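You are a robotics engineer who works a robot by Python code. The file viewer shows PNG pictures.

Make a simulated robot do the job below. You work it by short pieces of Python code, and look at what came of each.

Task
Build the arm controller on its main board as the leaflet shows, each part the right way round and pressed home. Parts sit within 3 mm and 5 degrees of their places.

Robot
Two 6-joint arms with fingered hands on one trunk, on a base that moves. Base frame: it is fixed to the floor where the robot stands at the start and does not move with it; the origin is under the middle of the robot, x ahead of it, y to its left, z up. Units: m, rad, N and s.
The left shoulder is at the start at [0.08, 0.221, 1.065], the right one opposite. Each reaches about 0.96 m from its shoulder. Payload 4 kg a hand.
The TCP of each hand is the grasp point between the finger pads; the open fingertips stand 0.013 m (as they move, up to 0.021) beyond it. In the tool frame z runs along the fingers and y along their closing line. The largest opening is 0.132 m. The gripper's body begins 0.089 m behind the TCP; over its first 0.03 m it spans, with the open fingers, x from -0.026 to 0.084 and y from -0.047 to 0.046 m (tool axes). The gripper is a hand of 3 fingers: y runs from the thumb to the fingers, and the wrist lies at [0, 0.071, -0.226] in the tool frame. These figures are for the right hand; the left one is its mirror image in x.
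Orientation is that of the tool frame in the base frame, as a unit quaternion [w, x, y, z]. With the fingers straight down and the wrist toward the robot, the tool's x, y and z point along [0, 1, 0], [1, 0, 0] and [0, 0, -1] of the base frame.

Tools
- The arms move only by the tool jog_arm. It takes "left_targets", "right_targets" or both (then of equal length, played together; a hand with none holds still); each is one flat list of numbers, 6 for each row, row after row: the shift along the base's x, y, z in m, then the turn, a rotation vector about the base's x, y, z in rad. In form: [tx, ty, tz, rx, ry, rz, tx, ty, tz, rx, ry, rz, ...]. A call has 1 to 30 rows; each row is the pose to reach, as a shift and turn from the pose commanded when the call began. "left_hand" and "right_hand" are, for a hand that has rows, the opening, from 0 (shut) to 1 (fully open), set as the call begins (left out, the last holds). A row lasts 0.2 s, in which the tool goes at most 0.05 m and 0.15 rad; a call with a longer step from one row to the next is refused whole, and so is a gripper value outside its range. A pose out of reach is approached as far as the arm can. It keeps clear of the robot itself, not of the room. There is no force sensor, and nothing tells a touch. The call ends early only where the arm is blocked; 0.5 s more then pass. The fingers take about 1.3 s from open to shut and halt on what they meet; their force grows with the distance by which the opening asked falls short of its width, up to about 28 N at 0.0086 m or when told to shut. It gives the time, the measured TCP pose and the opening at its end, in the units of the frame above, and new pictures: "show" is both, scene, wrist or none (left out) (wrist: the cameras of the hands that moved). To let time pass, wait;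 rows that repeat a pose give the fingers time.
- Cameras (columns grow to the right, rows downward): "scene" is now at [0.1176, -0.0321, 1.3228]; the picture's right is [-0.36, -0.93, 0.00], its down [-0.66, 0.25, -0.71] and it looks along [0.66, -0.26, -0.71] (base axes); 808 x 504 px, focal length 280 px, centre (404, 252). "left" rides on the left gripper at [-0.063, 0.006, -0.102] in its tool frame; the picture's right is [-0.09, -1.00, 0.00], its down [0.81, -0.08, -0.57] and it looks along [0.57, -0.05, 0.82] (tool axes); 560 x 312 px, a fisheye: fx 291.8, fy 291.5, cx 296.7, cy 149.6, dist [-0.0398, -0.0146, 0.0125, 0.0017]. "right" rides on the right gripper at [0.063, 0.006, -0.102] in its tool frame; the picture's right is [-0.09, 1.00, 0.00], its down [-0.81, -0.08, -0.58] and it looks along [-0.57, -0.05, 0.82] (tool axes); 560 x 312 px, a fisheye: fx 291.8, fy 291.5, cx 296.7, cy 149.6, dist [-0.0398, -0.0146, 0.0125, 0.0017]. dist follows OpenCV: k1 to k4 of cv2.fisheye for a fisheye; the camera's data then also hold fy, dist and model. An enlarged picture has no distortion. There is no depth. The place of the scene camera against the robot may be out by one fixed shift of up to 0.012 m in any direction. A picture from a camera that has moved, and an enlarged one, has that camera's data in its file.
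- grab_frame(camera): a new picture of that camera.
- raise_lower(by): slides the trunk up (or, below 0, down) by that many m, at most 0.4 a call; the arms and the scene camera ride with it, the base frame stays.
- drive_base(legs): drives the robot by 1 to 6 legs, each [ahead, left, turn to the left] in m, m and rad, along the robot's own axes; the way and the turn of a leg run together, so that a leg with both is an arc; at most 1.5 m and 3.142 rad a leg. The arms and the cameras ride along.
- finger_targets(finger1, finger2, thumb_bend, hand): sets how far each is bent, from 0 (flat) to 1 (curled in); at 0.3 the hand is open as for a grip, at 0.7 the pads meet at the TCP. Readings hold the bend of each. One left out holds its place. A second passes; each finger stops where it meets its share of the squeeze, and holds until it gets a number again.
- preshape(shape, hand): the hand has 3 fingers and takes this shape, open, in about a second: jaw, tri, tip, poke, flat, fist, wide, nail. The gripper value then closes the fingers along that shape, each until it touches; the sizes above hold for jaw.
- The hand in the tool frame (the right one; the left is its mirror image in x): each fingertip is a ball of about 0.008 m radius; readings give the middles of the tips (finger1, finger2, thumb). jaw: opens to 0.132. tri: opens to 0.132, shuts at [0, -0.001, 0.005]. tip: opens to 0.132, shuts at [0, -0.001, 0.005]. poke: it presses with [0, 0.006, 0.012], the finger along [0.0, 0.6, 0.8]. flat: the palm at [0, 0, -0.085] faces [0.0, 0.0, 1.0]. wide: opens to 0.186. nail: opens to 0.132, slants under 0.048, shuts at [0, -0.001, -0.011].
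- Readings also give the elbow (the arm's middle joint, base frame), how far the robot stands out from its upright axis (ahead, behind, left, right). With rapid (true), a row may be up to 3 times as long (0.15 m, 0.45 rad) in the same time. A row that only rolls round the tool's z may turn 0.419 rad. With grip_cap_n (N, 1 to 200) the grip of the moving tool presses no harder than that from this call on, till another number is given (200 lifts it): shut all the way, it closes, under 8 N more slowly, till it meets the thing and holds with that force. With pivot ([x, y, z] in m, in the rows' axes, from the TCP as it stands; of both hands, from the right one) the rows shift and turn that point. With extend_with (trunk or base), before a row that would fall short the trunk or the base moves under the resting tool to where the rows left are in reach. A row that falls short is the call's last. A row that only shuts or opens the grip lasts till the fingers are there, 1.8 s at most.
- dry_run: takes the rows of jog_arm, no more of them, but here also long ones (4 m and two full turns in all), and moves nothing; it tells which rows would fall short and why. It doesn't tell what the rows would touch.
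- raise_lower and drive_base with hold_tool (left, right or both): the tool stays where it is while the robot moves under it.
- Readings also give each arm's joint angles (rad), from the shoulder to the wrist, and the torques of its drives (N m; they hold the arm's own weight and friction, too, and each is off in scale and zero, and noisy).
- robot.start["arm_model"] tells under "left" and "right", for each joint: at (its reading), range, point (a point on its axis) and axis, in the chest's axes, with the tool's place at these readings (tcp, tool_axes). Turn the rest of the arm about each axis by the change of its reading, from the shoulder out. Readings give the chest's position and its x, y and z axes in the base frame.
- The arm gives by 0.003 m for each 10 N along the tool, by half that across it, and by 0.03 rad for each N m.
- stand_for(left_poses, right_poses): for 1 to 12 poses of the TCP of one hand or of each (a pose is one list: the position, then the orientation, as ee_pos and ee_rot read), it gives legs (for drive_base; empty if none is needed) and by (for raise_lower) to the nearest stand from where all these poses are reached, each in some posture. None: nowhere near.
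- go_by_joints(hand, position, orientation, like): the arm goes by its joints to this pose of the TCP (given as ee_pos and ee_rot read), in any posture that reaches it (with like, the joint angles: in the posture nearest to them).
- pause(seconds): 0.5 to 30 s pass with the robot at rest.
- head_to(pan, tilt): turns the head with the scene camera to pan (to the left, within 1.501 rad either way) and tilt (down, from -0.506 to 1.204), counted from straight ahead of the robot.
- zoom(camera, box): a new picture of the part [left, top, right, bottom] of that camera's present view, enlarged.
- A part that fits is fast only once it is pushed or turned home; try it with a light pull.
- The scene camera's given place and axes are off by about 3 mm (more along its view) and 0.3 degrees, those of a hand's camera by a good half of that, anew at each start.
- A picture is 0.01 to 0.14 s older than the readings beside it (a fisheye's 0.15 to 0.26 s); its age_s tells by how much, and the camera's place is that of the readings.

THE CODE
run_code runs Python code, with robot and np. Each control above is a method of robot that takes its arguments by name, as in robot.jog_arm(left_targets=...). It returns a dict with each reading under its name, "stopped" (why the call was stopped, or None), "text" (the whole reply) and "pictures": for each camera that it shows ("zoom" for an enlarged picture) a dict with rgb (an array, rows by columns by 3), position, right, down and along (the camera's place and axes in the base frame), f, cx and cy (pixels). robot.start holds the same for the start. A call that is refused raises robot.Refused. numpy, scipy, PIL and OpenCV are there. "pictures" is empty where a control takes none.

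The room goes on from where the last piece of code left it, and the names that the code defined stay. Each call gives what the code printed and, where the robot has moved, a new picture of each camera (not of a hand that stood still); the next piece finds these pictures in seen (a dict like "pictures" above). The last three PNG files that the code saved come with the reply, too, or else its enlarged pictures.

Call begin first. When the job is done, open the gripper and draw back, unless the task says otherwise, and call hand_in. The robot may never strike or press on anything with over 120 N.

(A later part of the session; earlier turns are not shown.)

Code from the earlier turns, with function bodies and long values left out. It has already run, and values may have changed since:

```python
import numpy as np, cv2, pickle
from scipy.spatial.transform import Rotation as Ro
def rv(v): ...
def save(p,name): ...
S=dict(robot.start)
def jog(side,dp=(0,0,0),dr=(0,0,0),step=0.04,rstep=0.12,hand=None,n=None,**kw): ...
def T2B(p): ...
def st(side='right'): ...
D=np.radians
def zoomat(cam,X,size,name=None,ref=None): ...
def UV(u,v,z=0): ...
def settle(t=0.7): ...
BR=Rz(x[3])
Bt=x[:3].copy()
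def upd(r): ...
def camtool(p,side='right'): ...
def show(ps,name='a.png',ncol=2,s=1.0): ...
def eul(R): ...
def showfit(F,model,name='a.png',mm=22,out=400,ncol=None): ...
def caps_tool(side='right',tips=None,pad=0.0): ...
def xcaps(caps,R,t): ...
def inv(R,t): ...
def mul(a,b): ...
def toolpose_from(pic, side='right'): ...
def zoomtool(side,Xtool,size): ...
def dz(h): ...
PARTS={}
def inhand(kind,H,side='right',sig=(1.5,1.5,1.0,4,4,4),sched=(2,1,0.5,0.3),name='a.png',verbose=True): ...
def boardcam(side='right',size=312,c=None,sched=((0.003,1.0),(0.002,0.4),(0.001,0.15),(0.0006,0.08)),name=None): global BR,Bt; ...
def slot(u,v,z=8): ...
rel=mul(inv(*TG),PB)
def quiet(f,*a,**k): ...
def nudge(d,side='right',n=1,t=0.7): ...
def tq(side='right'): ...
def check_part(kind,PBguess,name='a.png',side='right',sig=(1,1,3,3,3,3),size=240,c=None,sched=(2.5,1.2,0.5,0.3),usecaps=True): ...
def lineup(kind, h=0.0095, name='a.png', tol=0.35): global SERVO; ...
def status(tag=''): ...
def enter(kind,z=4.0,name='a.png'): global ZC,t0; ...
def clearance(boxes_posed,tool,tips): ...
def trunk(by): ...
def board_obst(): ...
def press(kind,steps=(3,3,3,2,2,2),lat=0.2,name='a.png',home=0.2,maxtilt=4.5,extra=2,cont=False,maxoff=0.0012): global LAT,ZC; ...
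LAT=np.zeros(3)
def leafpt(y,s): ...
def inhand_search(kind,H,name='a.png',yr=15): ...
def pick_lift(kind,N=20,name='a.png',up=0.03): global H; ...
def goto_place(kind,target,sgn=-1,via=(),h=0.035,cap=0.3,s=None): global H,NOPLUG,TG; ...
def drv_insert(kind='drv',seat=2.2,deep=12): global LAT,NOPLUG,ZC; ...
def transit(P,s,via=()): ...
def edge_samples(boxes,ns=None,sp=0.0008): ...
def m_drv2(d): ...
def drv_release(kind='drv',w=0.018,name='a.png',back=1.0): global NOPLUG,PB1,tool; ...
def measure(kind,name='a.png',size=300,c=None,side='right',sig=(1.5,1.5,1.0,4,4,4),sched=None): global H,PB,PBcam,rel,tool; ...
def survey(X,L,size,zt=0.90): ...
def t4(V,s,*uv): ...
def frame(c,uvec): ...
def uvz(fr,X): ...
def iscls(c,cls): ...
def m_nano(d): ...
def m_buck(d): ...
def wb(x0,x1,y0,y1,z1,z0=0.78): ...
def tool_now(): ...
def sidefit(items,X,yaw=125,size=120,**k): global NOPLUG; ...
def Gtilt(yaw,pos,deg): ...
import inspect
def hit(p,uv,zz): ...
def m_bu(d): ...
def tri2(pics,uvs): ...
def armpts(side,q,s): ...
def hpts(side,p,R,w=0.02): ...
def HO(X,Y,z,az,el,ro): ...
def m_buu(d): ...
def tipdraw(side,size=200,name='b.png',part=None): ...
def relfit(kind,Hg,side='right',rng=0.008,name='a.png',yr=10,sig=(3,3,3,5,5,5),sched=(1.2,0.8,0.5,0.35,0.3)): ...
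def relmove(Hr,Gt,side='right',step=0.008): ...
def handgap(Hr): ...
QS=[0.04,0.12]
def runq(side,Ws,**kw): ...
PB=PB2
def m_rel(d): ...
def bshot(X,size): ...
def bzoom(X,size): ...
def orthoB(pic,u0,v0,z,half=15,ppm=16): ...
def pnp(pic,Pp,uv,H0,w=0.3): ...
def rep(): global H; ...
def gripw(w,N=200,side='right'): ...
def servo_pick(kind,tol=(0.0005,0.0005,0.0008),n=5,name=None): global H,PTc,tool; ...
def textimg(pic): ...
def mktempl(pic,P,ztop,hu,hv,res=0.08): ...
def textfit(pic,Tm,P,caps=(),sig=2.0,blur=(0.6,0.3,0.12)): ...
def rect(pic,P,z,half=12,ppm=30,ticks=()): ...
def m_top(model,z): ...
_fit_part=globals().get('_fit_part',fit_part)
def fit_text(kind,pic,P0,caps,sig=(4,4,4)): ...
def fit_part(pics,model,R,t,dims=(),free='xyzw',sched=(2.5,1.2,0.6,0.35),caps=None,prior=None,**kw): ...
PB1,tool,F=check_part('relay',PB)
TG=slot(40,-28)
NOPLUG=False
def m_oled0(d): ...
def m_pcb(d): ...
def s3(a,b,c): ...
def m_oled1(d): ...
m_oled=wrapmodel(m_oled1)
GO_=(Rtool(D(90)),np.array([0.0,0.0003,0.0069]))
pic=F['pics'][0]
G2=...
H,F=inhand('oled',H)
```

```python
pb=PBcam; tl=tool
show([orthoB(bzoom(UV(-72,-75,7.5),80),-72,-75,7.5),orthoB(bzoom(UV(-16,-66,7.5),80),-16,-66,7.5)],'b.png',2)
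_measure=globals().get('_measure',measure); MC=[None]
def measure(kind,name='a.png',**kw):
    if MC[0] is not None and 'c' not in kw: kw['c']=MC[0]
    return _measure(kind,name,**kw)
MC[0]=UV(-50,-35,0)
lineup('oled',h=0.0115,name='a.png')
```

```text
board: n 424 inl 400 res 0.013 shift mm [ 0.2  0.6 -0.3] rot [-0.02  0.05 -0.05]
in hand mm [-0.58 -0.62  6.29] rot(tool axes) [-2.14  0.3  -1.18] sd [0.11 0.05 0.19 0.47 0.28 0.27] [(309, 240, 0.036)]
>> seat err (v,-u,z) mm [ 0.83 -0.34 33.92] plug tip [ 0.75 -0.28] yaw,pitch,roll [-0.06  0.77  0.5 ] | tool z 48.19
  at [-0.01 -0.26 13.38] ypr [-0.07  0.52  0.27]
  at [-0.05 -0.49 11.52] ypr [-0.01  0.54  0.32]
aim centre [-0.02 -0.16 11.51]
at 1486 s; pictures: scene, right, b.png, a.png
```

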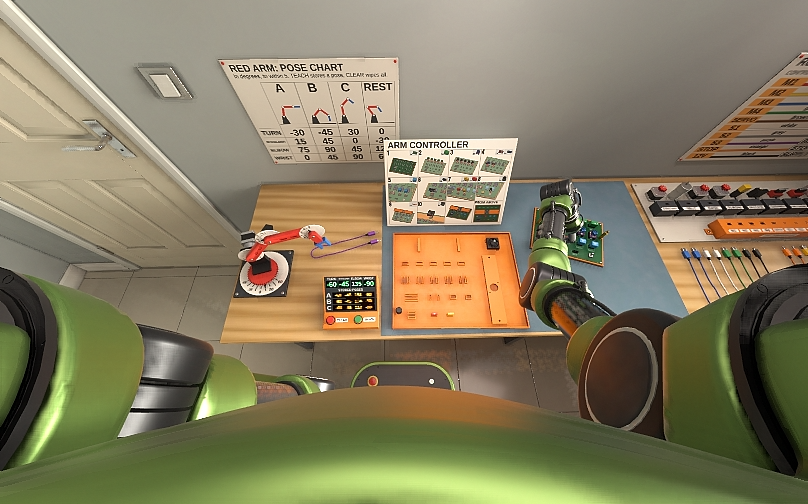

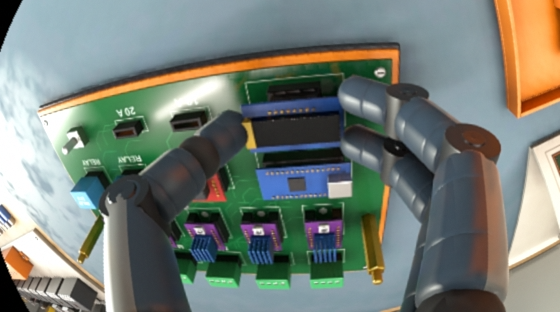

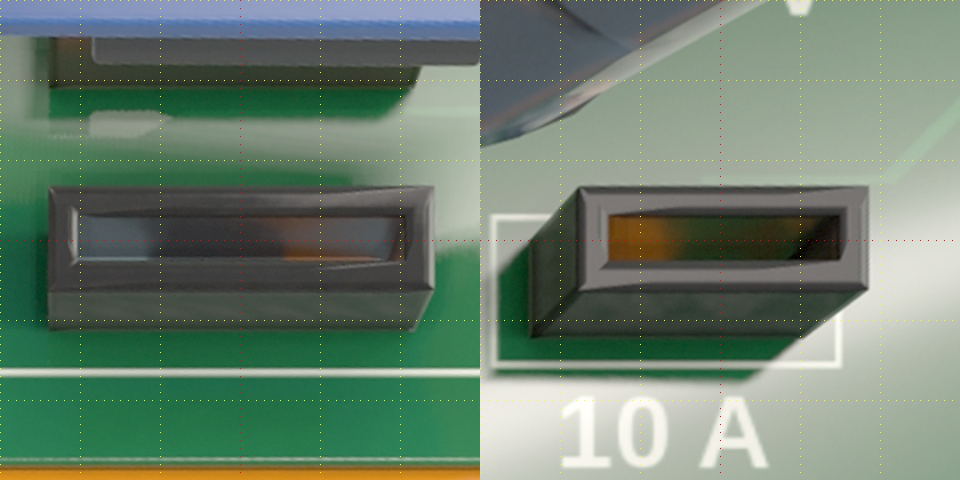

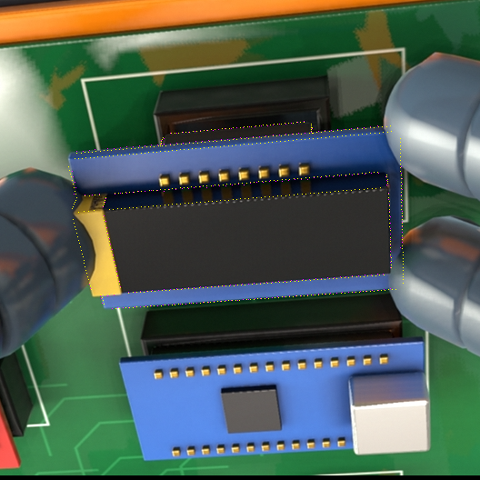

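```python
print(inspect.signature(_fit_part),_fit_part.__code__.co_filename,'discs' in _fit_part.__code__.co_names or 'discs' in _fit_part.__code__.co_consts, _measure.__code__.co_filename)
def measure(kind,name='a.png',size=300,c=None,side='right',sig=(1.5,1.5,1.0,4,4,4),sched=None):
    global H,tool,PB,rel,PBcam
    P=PARTS[kind]; sched=sched or P.get('sched',(1.2,0.8,0.5,0.3))
    if c is None: c=MC[0] if MC[0] is not None else TG[1]*[0.6,1,0]+np.array([0,-0.02,0])
    pb,_=boardcam(side,size,c,name='b.png' if name=='both' else None); PBcam=pb; tool=toolpose_from(pb,side)
    pic=camtool(zoomtool(side,H[1]+H[0][:,2]*P['mid'],P['size']),side); starts=[H]
    if NOPLUG: starts.append(mul(inv(*tool),PB))
    Fs=[fit_part([pic],P['model'],h[0],h[1],dims=P['dims'],free='xyzabw',sched=sched,caps=[caps_tool(side,pad=0.0005)],prior=(h[0],h[1],np.array(sig,float)),crease=P.get('crease',0)) for h in starts]
    F=max(Fs,key=lambda F:F['stat'][0][1]); H=(F['R'],F['t']); globals()['FM']=F
    if name: showfit(F,P['model'],'a.png',mm=P.get('mm',24),out=480)
    PB=mul(tool,H); rel=mul(inv(*TG),PB)
    print('in hand',(H[1]*1e3).round(2),np.degrees(Ro.from_matrix(F['R']@P['G'][0]).as_rotvec()).round(1),'sd',F['sd'].round(2),F['stat'],'>> seat',(rel[1]*1e3).round(2),'ypr',eul(rel[0]).round(2))
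    return rel
measure('oled',None); enter('oled',z=5.5,name='a.png')
```

```text
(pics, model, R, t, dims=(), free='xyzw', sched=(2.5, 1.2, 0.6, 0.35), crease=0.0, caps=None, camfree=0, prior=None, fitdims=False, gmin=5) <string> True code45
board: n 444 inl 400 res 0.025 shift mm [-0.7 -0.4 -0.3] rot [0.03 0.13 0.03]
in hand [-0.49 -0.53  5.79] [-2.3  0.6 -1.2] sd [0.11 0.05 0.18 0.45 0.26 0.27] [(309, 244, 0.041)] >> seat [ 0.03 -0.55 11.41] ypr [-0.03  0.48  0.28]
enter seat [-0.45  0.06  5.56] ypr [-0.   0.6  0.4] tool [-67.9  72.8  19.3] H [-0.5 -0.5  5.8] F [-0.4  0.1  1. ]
at 1487 s; pictures: scene, right, a.png
```

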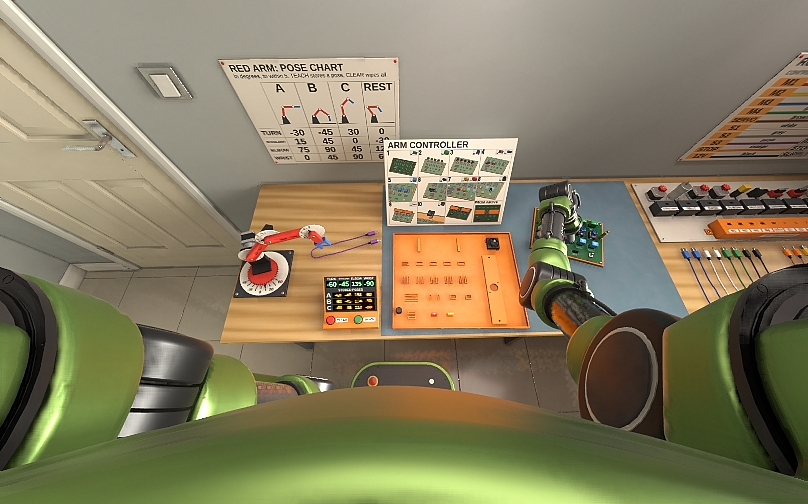

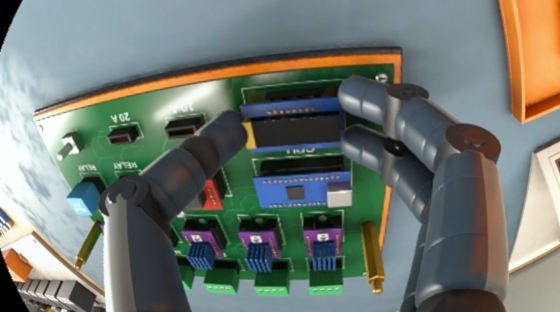

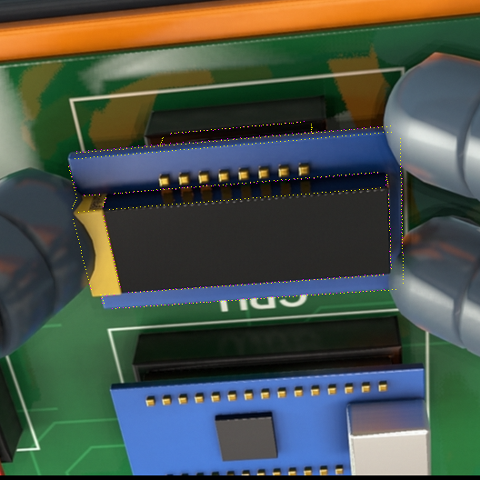

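```python
NOPLUG=True; press('oled',steps=(2.5,2.5,2.5),lat=0.1,home=-9,name='a.png'); print(S['right_fingertips'],clearance(board_obst(),tool,S['right_fingertips']))
```

```text
cmd 3.0 seat [-0.53  0.06  4.12] ypr [0.1 0.3 0.8] tool [-67.9  72.8  17.7] H [-0.4 -0.5  5.6] F [0.  0.1 0.9]
cmd 0.5 seat [-0.45  0.04  3.98] ypr [0.  0.2 1.2] tool [-67.8  73.1  16.8] H [-0.4 -0.9  4.9] F [-1.5 -0.3  4.4]
cmd -2.0 seat [-0.39  0.04  3.9 ] ypr [-0.   0.1  1.1] tool [-67.6  72.7  15.9] H [-0.2 -0.5  4. ] F [-3.1 -1.5  7.4]
[[0.0123, 0.0258, 0.0055], [-0.0124, 0.0259, 0.0039], [0.0, -0.0281, 0.0034]] (np.float64(1.2), 'board', 0)
at 1492 s; pictures: scene, right, a.png
```

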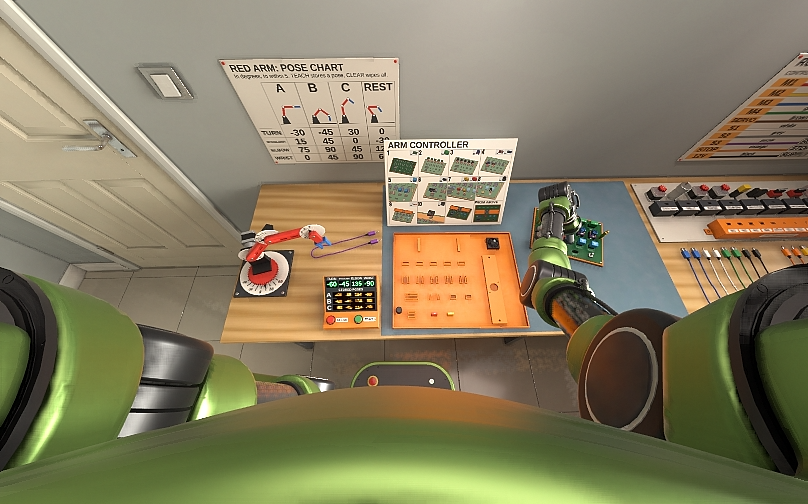

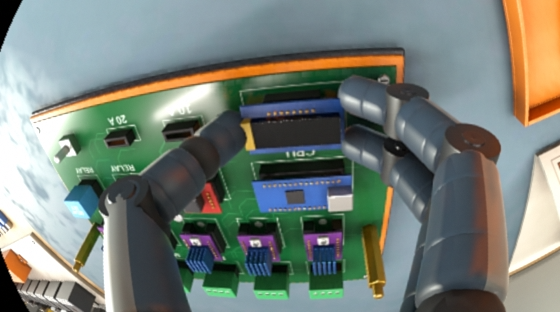

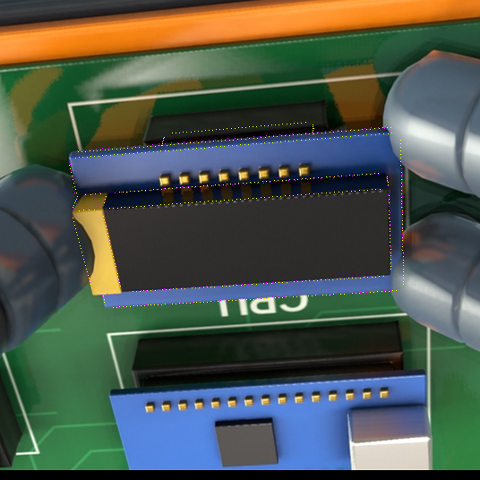

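```python
nudge(-LAT+[0,0,4.0],n=2); gripw(0.046); nudge((0,0,4.5),n=2)
PB=mul(TG,dz(0.0035)); PB1,tool,F=check_part('oled',PB,c=MC[0],sched=(1.2,0.8,0.5,0.3),name=None); H=mul(inv(*tool),PB1); print(H[1]*1e3)
d=(mul(PB1,(GO_[0],np.array([0,0.0003,0.0088])))[1]-tool[1])*1e3; print(d)
if np.abs(d).max()>0.7: nudge(d); PB1,tool,F=check_part('oled',PB,c=MC[0],sched=(1.2,0.8,0.5,0.3),name=None); H=mul(inv(*tool),PB1); print(H[1]*1e3)
gripw(0.033); PB=PB1; quiet(measure,'oled','a.png'); t0=tq(); ZC=rel[1][2]*1e3; status('held')
```

```text
asked 46.0 reads 47.0 [[11.4, 29.8, 5.6], [-12.1, 30.8, 5.2], [0.2, -32.5, 3.0]]
board: n 432 inl 415 res 0.012 shift mm [-1.3  0.2  0.6] rot [-0.02  0.07 -0.01]
>> seat err [-0.38  0.05  3.95] ypr [-0.19  0.12  1.07] [(281, 225, 0.036)] sd [0.11 0.05 0.18 0.4  0.29 0.23] | tool [-67.58  72.15  20.03]
[-0.1849  0.183   8.0751]
[0.218  0.0378 0.7278]
board: n 452 inl 431 res 0.011 shift mm [-1.1  0.4 -0.2] rot [-0.01  0.14 -0.02]
>> seat err [-0.4   0.05  3.94] ypr [-0.07  0.19  1.25] [(281, 224, 0.035)] sd [0.11 0.05 0.18 0.4  0.28 0.23] | tool [-67.88  72.93  21.15]
[-0.4839 -0.5458  9.2347]
asked 33.0 reads 37.8 [[11.2, 25.7, 5.0], [-12.1, 26.4, 4.6], [0.5, -26.6, 1.9]]
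held seat [-0.32 -0.01  3.77] ypr [-0.1  0.1  1.2] tool [-67.9  72.2  21.6] H [-0.6  0.1  9.9] F [0. 0. 0.]
at 1499 s; pictures: scene, right, a.png
```

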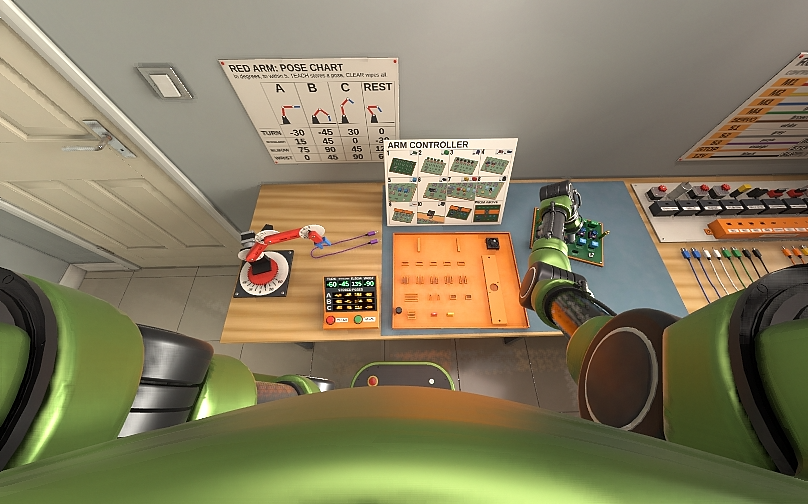

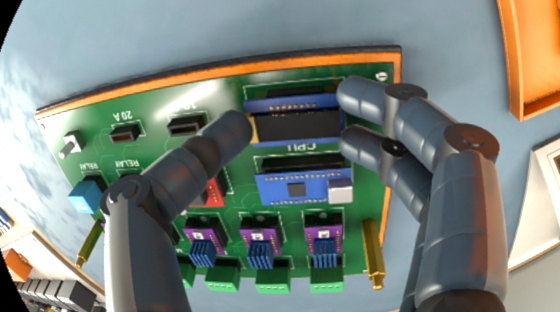

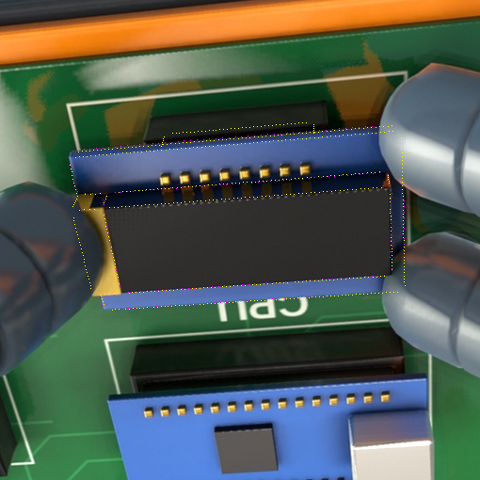

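```python
press('oled',steps=(3,3,3,2.5),lat=0.1,home=-9,name='a.png'); print(S['right_fingertips'],clearance(board_obst(),tool,S['right_fingertips']))
z=rel[1][2]*1e3; nudge(-LAT+[0,0,z-ZC+2.5],n=4); quiet(measure,'oled',None); status('pull')
nudge((0,0,1.5)); quiet(measure,'oled',None); status('pull2'); print(S['right_fingertips'])
```

```text
cmd 0.8 seat [-0.33  0.07  3.83] ypr [0.  0.  1.2] tool [-67.9  72.4  20.6] H [-0.6 -0.1  8.8] F [-0.6  0.5  3.3]
cmd -2.2 seat [-0.33  0.04  3.86] ypr [0.1 0.1 1.4] tool [-67.7  72.8  19.5] H [-0.4 -0.5  7.7] F [-2.   1.3  7.2]
cmd -5.2 seat [-0.33  0.04  3.73] ypr [0.1 0.1 1.4] tool [-67.6  72.9  18.8] H [-0.2 -0.6  7.1] F [-3.3  1.3 10.3]
cmd -7.7 seat [-0.38  0.06  3.87] ypr [0.1 0.1 1.3] tool [-67.5  73.   18.2] H [-0.1 -0.7  6.4] F [-4.8  0.3 13.1]
[[0.0118, 0.0259, 0.0042], [-0.0121, 0.0263, 0.0038], [0.0001, -0.0269, 0.0025]] (np.float64(4.7), 'board', 0)
pull seat [0.26 1.   4.69] ypr [ 1.1 -0.6 -7.3] tool [-67.4  71.4  24.2] H [-0.6  2.  11.4] F [ 0.2 -1.2  0.5]
pull2 seat [0.22 1.28 5.25] ypr [  0.7  -0.6 -11.6] tool [-67.3  71.3  26.7] H [-0.5  2.5 13.3] F [ 0.2 -0.5  1.3]
[[0.0122, 0.022, 0.0056], [-0.0119, 0.0226, 0.0055], [-0.0002, -0.0247, 0.0051]]
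at 1508 s; pictures: scene, right, a.png
```

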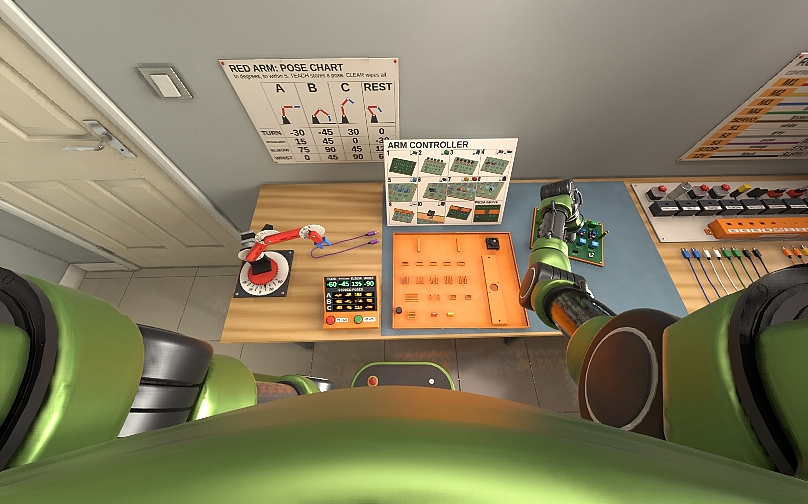

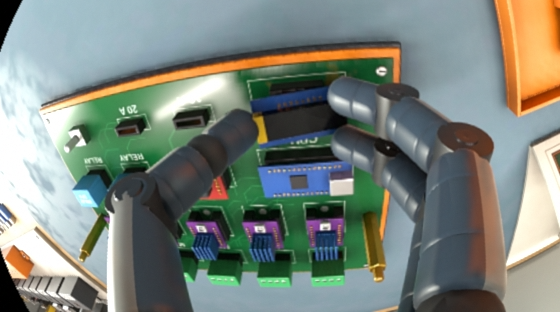

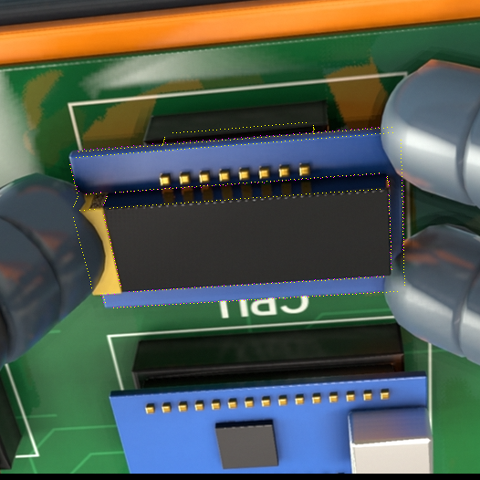

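```python
quiet(measure,'oled','a.png'); im1=FM['pics'][0]['rgb']
nudge((0,0,-3.0),n=3); quiet(measure,'oled',None); status('down')
nudge((0,0,-2.5),n=3); quiet(measure,'oled',None); status('down'); print(S['right_fingertips'])
show([im1,FM['pics'][0]['rgb']],'b.png',2)
```

```text
down seat [0.3  1.21 5.15] ypr [  0.5  -0.8 -10.9] tool [-67.4  72.2  25.7] H [-0.6  1.4 12.5] F [-1.1  0.9  4.1]
down seat [0.47 1.31 5.24] ypr [  0.6  -0.8 -12.2] tool [-67.1  72.6  24.9] H [-0.6  1.2 11.6] F [-2.7  0.9  9.7]
[[0.0119, 0.0229, 0.004], [-0.0116, 0.0233, 0.0037], [0.0008, -0.0251, 0.0029]]
at 1512 s; pictures: scene, right, a.png, b.png
```

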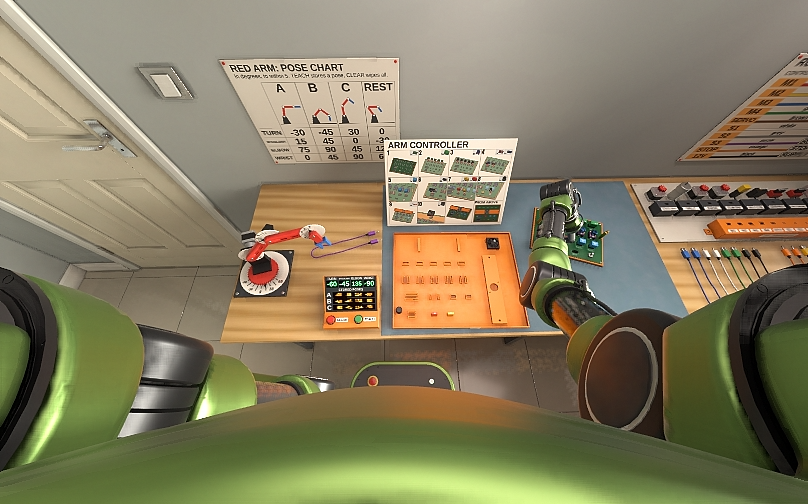

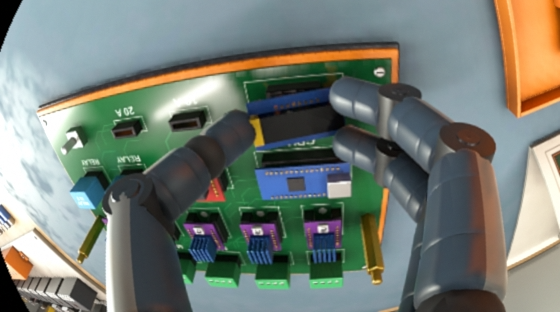

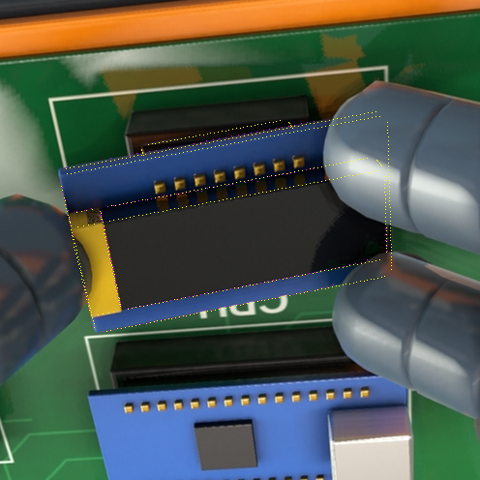

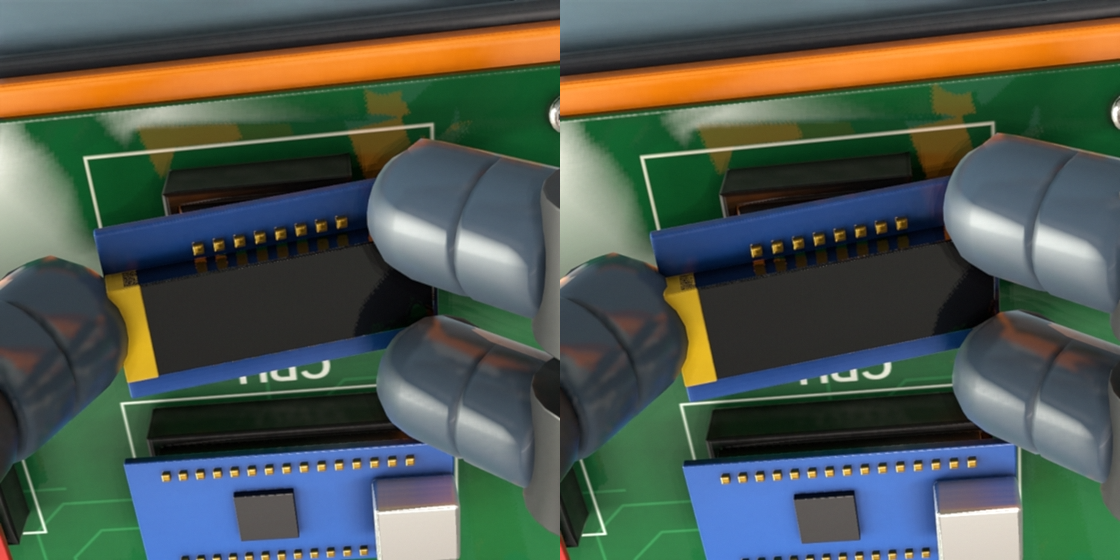

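```python
nudge((0,0,4.0),n=2); gripw(0.040); gripw(0.047); nudge((0,0,3.0))
PB1,tool,F=check_part('oled',PB,c=MC[0],sig=(2,2,3,8,8,8),sched=(3,2,1.2,0.8,0.5,0.3),name='a.png')
PB2,tool,F=check_part('oled',mul(TG,dz(0.0038)),c=MC[0],sig=(2,2,3,8,8,8),sched=(1.2,0.8,0.5,0.3),name='b.png')
```

```text
asked 40.0 reads 39.8 [[11.7, 27.7, 5.1], [-11.8, 28.1, 6.0], [-0.1, -29.1, 4.3]]
asked 47.0 reads 46.1 [[12.1, 30.2, 4.2], [-12.1, 30.5, 5.9], [-0.1, -31.5, 4.0]]
board: n 451 inl 429 res 0.012 shift mm [-0.5  0.8  0.9] rot [-0.11  0.09 -0.03]
>> seat err [-0.17  0.3   3.86] ypr [0.55 0.11 1.03] [(281, 212, 0.034)] sd [0.12 0.05 0.21 0.44 0.3  0.24] | tool [-67.74  73.14  26.68]
board: n 451 inl 429 res 0.012 shift mm [-0.5  0.8  0.9] rot [-0.11  0.09 -0.03]
>> seat err [-0.14  0.28  3.8 ] ypr [0.62 0.11 1.16] [(281, 209, 0.032)] sd [0.12 0.05 0.2  0.41 0.3  0.22] | tool [-67.74  73.14  26.68]
at 1518 s; pictures: scene, right, a.png, b.png
```

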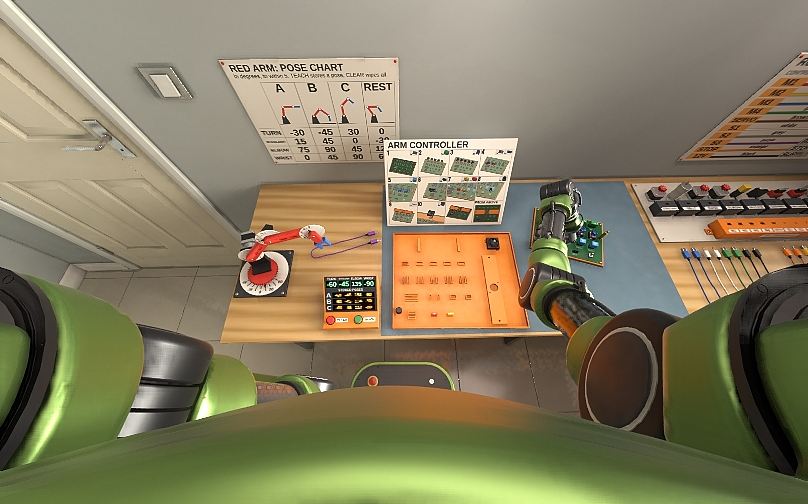

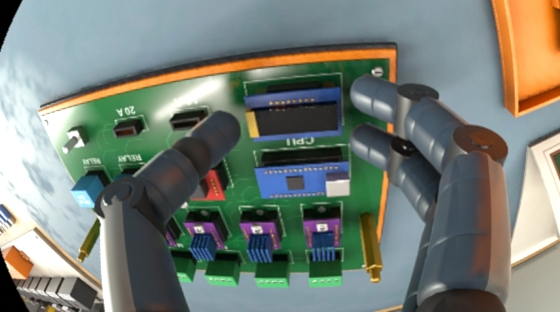

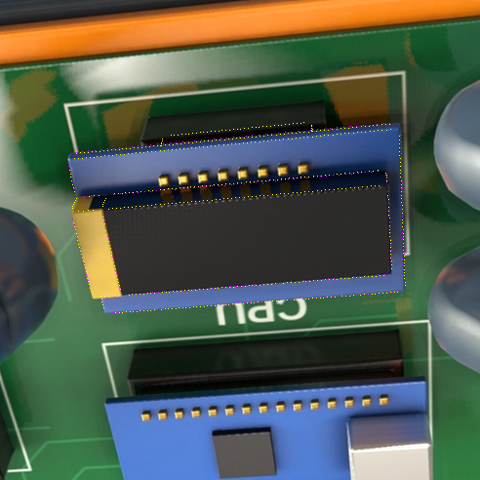

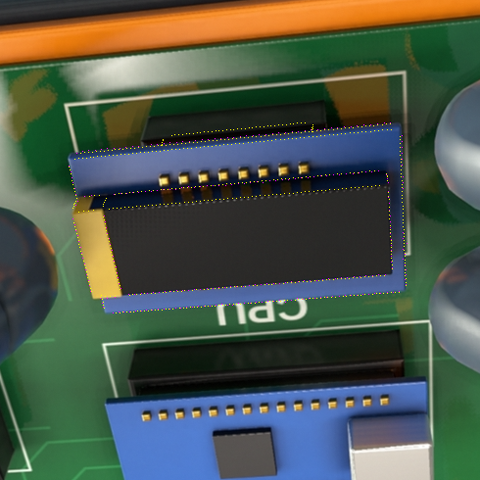

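```python
def regrip(kind,zg,w_open,w_hold,G,name=None,z0=0.0038,xy=(0,0.0003)):
    global PB,PB1,tool,H,t0,ZC,LAT
    gripw(w_open); PB=mul(TG,dz(z0))
    for it in range(4):
        PB1,tool,F=quiet(check_part,kind,PB,c=MC[0],sched=(1.2,0.8,0.5,0.3),name=None)
        d=(mul(PB1,(G,np.array([xy[0],xy[1],zg])))[1]-tool[1])*1e3; print('  regrip err',d.round(2))
        if np.abs(d).max()<0.65 or it==3: break
        nudge(d,n=2)
    H=mul(inv(*tool),PB1); gripw(w_hold); PB=PB1; quiet(measure,kind,name); t0=tq(); ZC=rel[1][2]*1e3; LAT=np.zeros(3); status('held')
regrip('oled',0.0085,0.046,0.034,GO_[0])
press('oled',steps=(3,3,3,3),lat=0.1,home=-9,name='a.png'); print(S['right_fingertips'],clearance(board_obst(),tool,S['right_fingertips']))
z=rel[1][2]*1e3; nudge(-LAT+[0,0,z-ZC-3.0],n=3); quiet(measure,'oled',None); status('eased')
```

```text
asked 46.0 reads 46.1 [[12.1, 30.2, 4.2], [-12.1, 30.5, 5.9], [-0.1, -31.5, 4.0]]
  regrip err [ 0.65 -0.73 -6.58]
  regrip err [0.18 0.78 0.29]
  regrip err [-0.45 -0.35  0.22]
asked 34.0 reads 35.4 [[11.7, 23.5, 3.6], [-12.2, 22.7, 3.9], [0.1, -24.9, 2.7]]
held seat [0.43 1.12 4.86] ypr [ 1.  -0.6 -8.3] tool [-66.2  72.   23.3] H [ 0.5  1.5 10.4] F [0. 0. 0.]
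cmd 1.9 seat [-0.73  1.33 -0.41] ypr [-0.4  3.6 -6.7] tool [-67.6  72.4  18.2] H [ 0.1  1.3 10.5] F [ 2.2  2.3 -6. ]
Traceback (most recent call last):
  File "code217", line 11, in <module>
    press('oled',steps=(3,3,3,3),lat=0.1,home=-9,name='a.png'); print(S['right_fingertips'],clearance(board_obst(),tool,S['right_fingertips']))
    ~~~~~^^^^^^^^^^^^^^^^^^^^^^^^^^^^^^^^^^^^^^^^^^^^^^^^^^^^^
  File "code90", line 11, in press
    if np.abs(e[1:]).max()>maxtilt or np.abs(rel[1][:2]).max()>maxoff: raise Halt('tilt or offset')
                                                                       ^^^^^^^^^^^^^^^^^^^^^^^^^^^^
Halt: tilt or offset
at 1527 s; pictures: scene, right, a.png
```

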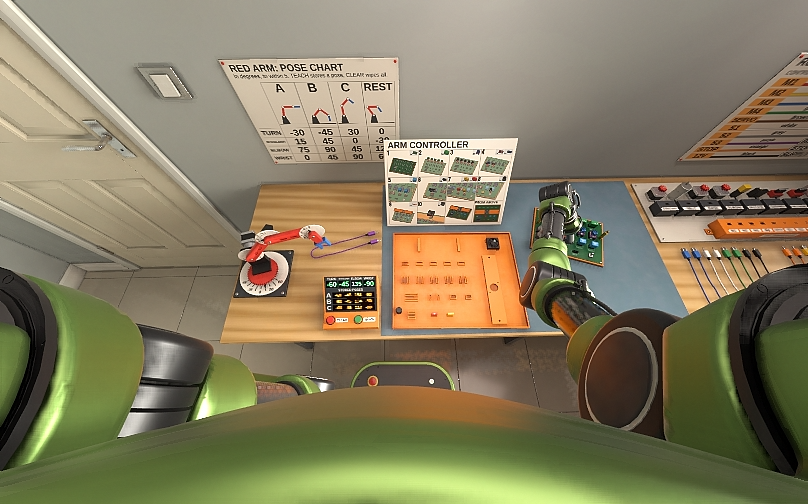

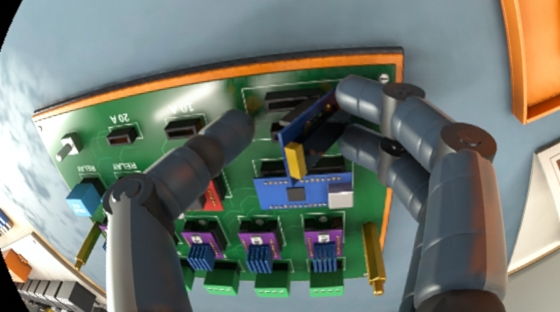

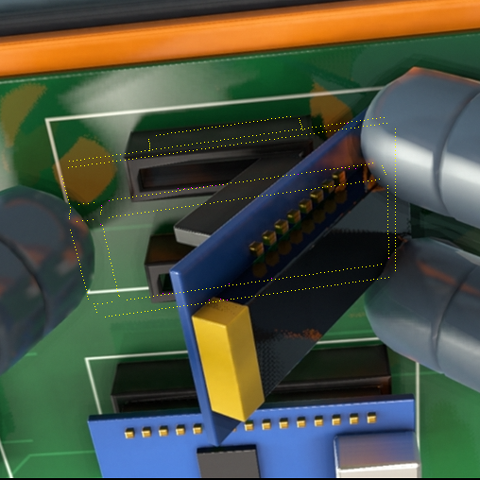

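```python
pb,_=boardcam('right',300,MC[0]); tl=toolpose_from(pb,'right'); pic=bzoom(UV(-80,-67,18),150); im=pic['rgb'].astype(np.uint8); im=(255*(im/255.)**0.7).astype(np.uint8)
save(cv2.resize(im,None,fx=1.6,fy=1.6,interpolation=cv2.INTER_CUBIC),'a.png'); z=zoomat('scene',BR@UV(-80,-67,18)+Bt,30,'b.png')
tp=np.array(S['right_fingertips'])@tl[0].T+tl[1]; print([(round(-p[1]*1e3,1),round(p[0]*1e3,1),round(p[2]*1e3,1)) for p in tp])
```

```text
board: n 420 inl 394 res 0.023 shift mm [0.4 0.5 0.1] rot [0.04 0.07 0.08]
[(np.float64(-97.6), np.float64(-79.2), np.float64(11.2)), (np.float64(-96.9), np.float64(-54.7), np.float64(12.1)), (np.float64(-45.7), np.float64(-67.2), np.float64(15.0))]
at 1527 s; pictures: a.png, b.png
```

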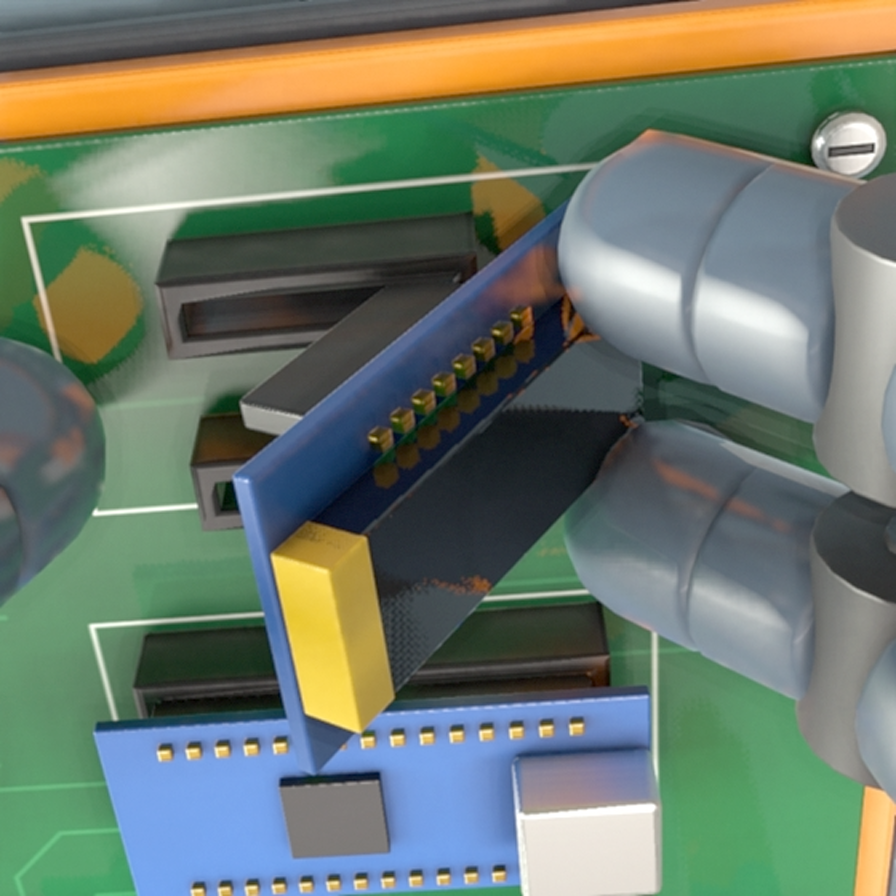

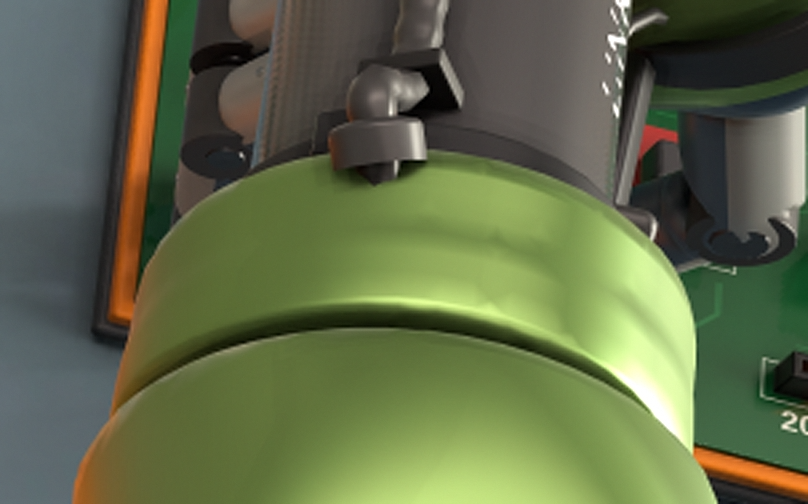

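```python
Pp=np.array([UV(20.8,-11.8,1.6),UV(20.8,11.8,1.6),UV(20.7,-6.45,5.67),UV(20.7,6.45,5.67),UV(16.75,-6.45,5.67),UV(8.89,-8,2.4),UV(-8.89,-8,2.4),UV(10,-9.2,-8.3)])
uv=np.array([(248,478),(316,772),(308,566),(360,732),(366,537),(381,440),(522,320),(241,402)])/1.6
P0=(rv([D(-55),0,0]),UV(-76,-67,20)); Pn,e,rr=pnp(pic,Pp,uv,P0,w=0); print(e,eul(Pn[0]),Pn[1]*1e3)
NOPLUG=False
F=fit_part([pic],m_oled,Pn[0],Pn[1],dims=PARTS['oled']['dims'],free='xyzabw',sched=(1,0.6,0.4),caps=[xcaps(caps_tool(pad=0.0005),*tl)]); Pn=(F['R'],F['t']); print(F['stat'],eul(Pn[0]),Pn[1]*1e3); showfit(F,m_oled,mm=30,out=700)
def uvz_(p): return (round(-p[1]*1e3,1),round(p[0]*1e3,1),round(p[2]*1e3,1))
for nm,q in [('left end bottom',UV(-20.8,-11.8,0)),('left end bottom b',UV(-20.8,11.8,0)),('strip left bottom',UV(-10,-8,-8.3)),('strip left top',UV(-10,-8,0)),('strip right bottom',UV(10,-8,-8.3)),('right end',UV(20.8,0,0)),('com',UV(0,0,1))]: print(nm,uvz_(Pn[0]@q+Pn[1]))
print([uvz_((p-Pn[1])@Pn[0]) for p in tp])
```

```text
[-0.1  1.1  1.   1.8  6.6  0.8 -3.9 -0.9 -5.9 -2.6  0.7 -0.5  0.5 -1.2  1.   1.4 -0.  -0. ] [  3.1705  -0.7992 -56.043 ] [-66.7972  80.5297  18.8877]
[(282, 189, 0.043)] [  2.3241  -1.5262 -58.1213] [-67.9479  80.3552  20.9666]
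left end bottom (np.float64(-90.9), np.float64(-79.7), np.float64(3.0))
left end bottom b (np.float64(-91.8), np.float64(-56.1), np.float64(3.6))
strip left bottom (np.float64(-78.3), np.float64(-75.5), np.float64(7.9))
strip left top (np.float64(-85.3), np.float64(-75.9), np.float64(12.3))
strip right bottom (np.float64(-67.7), np.float64(-75.5), np.float64(24.9))
right end (np.float64(-69.4), np.float64(-68.0), np.float64(38.6))
com (np.float64(-81.2), np.float64(-68.0), np.float64(21.5))
[(np.float64(-17.4), np.float64(-10.8), np.float64(10.0)), (np.float64(-16.3), np.float64(13.7), np.float64(8.7)), (np.float64(13.2), np.float64(-0.8), np.float64(-32.5))]
at 1527 s; pictures: a.png
```

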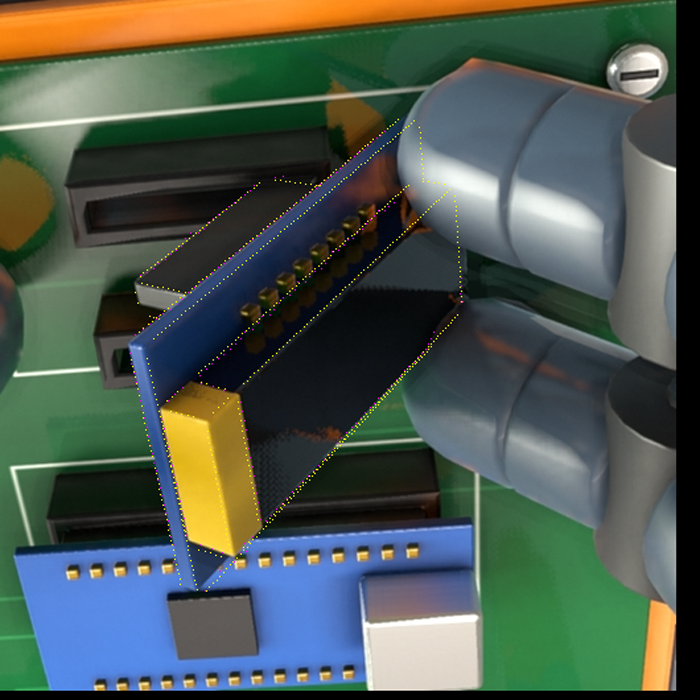

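```python
print(S['right_bend']); b=S['right_bend']
def olook(P0,name='a.png',sig=(3,3,3,15,15,15),sched=(2,1.2,0.8,0.5)):
    global pb,tl,pic
    pb,_=quiet(boardcam,'right',300,MC[0]); tl=toolpose_from(pb,'right'); pic=bzoom(UV(-76,-67,14),160); best=None
    for a in (0,8,16,24,32,40,48,56):
        piv=UV(-82.3,-67,7.5); Rr=rv([D(a),0,0]); Pg=(Rr@P0[0],piv+Rr@(P0[1]-piv))
        F=fit_part([pic],m_oled,Pg[0],Pg[1],dims=PARTS['oled']['dims'],free='xyzabw',sched=sched,caps=[xcaps(caps_tool(pad=0.0005),*tl)],prior=(Pg[0],Pg[1],np.array(sig,float)))
        if best is None or F['stat'][0][1]>best['stat'][0][1]: best=F
    print(best['stat'],eul(best['R']).round(1),uvz_(best['t'])); showfit(best,m_oled,name,mm=32,out=600); return (best['R'],best['t'])
Pup=Pn
upd(robot.finger_targets(hand='right',finger1=b[0]-0.015,finger2=b[1]-0.015)); settle(0.5); print(S['right_fingertips']); Pn=olook(Pup)
```

```text
[0.59, 0.6, 0.6]
[[0.0118, 0.0297, 0.0065], [-0.0118, 0.0283, 0.005], [-0.001, -0.0265, 0.0041]]
[(309, 240, 0.081)] [  0.2  -0.5 -46. ] (np.float64(-78.5), np.float64(-67.5), np.float64(18.3))
at 1529 s; pictures: scene, right, a.png
```

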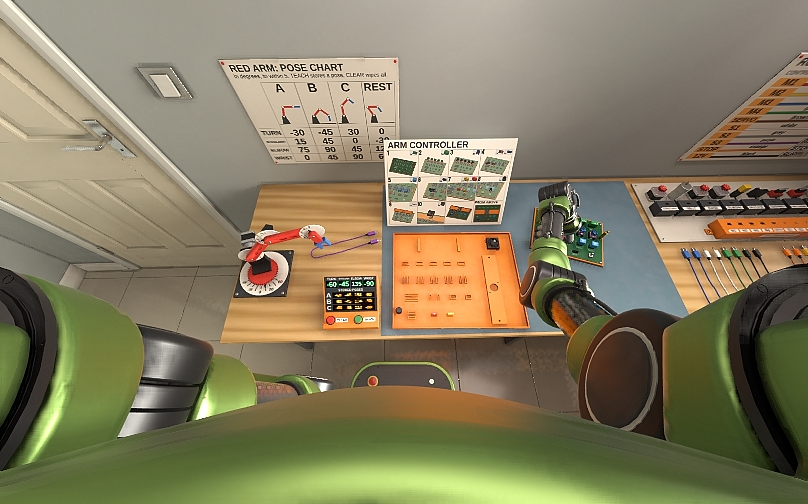

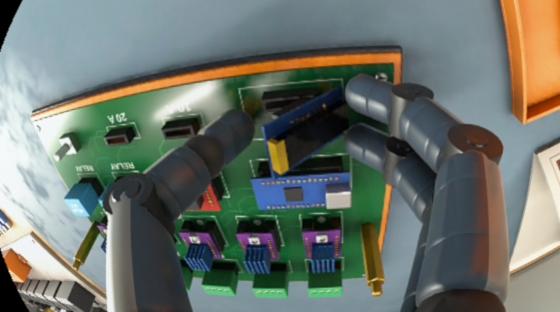

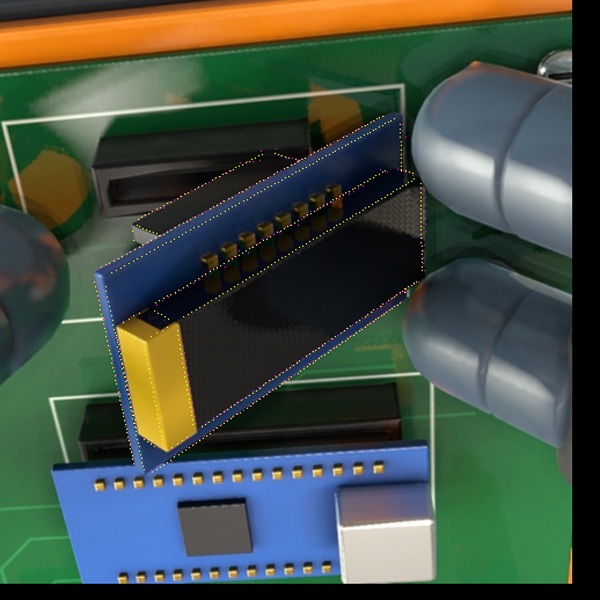

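```python
upd(robot.finger_targets(hand='right',finger1=0.565,finger2=0.565)); settle(0.5); print(S['right_fingertips']); Pn=olook(Pup,name='b.png')
upd(robot.finger_targets(hand='right',finger1=0.55,finger2=0.55)); settle(0.5); print(S['right_fingertips']); Pn=olook(Pup)
```

```text
[[0.0117, 0.0317, 0.0049], [-0.0124, 0.0314, 0.0045], [-0.001, -0.0265, 0.0041]]
[(312, 226, 0.092)] [  0.5  -0.8 -21.8] (np.float64(-74.6), np.float64(-67.3), np.float64(15.3))
[[0.0121, 0.0331, 0.0051], [-0.0124, 0.0334, 0.005], [-0.001, -0.0265, 0.0041]]
[(312, 226, 0.09)] [  0.5  -0.8 -21.8] (np.float64(-74.6), np.float64(-67.3), np.float64(15.3))
at 1532 s; pictures: scene, right, b.png, a.png
```

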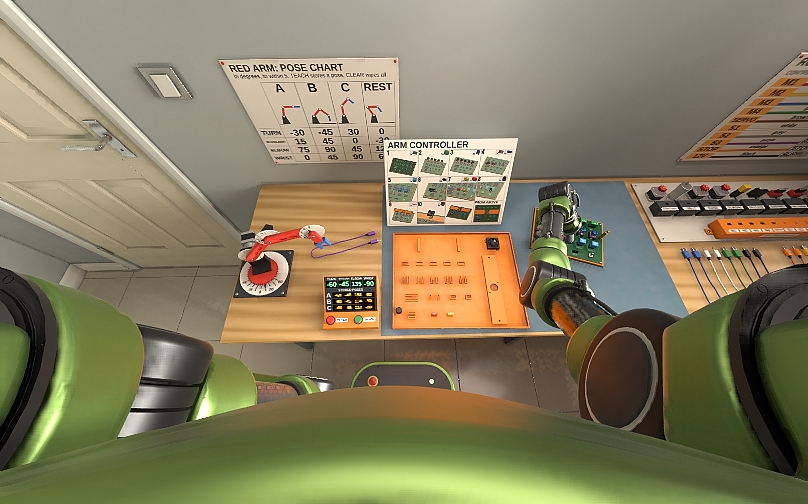

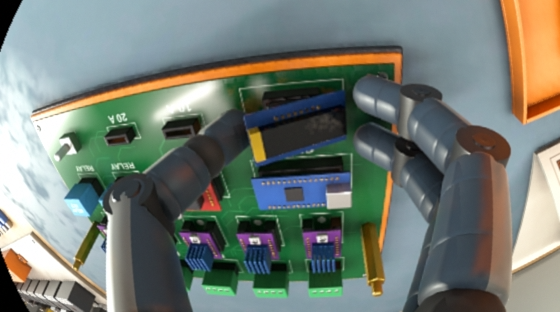

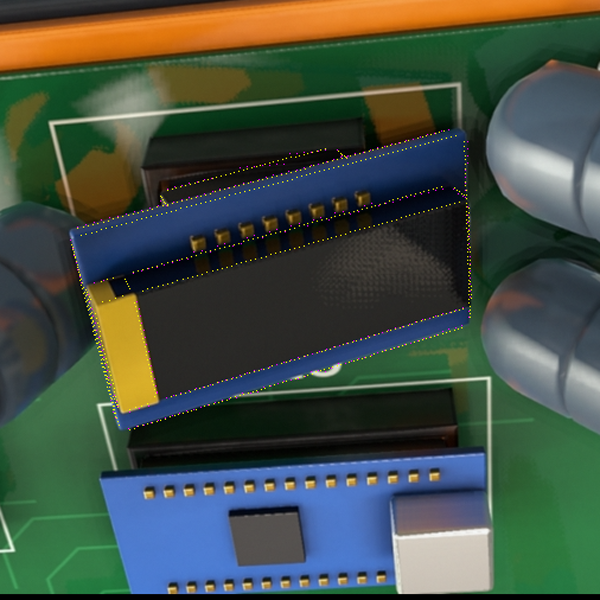

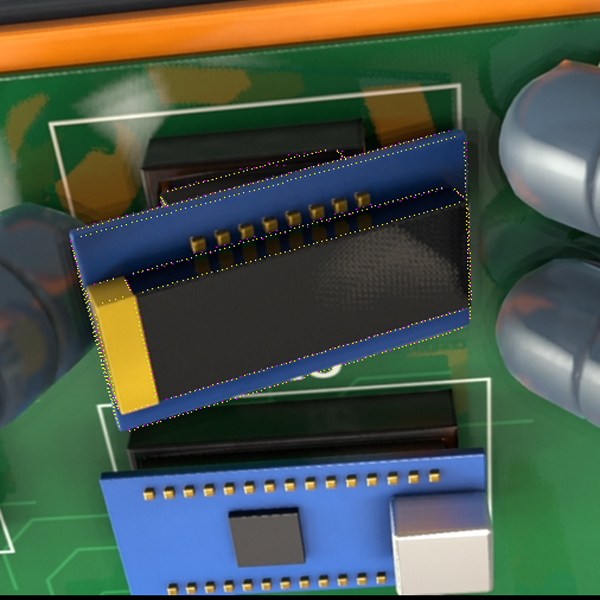

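```python
upd(robot.finger_targets(hand='right',thumb_bend=0.55)); nudge((0,0,27),n=5); Pn=olook(Pup,name=None or 'b.png')
def tipsB(): return np.array(S['right_fingertips'])@tl[0].T+tl[1]
print([uvz_(p) for p in tipsB()])
d=(UV(-62,-67,40)-tipsB()[2])*1e3; print(d); nudge(d,n=3); Pn=olook(Pup); print([uvz_(p) for p in tipsB()]); t0=tq()
```

```text
[(307, 255, 0.052)] [0.6 0.1 1.3] (np.float64(-72.2), np.float64(-67.5), np.float64(11.8))
[(np.float64(-106.7), np.float64(-78.3), np.float64(37.9)), (np.float64(-106.5), np.float64(-53.8), np.float64(38.0)), (np.float64(-39.3), np.float64(-67.8), np.float64(42.2))]
[ 0.8374 22.6524 -2.2396]
[(277, 208, 0.087)] [0.7 0.9 1.5] (np.float64(-72.5), np.float64(-67.8), np.float64(12.4))
[(np.float64(-128.6), np.float64(-77.4), np.float64(36.1)), (np.float64(-128.3), np.float64(-52.9), np.float64(36.2)), (np.float64(-61.2), np.float64(-67.0), np.float64(40.4))]
at 1537 s; pictures: scene, right, b.png, a.png
```

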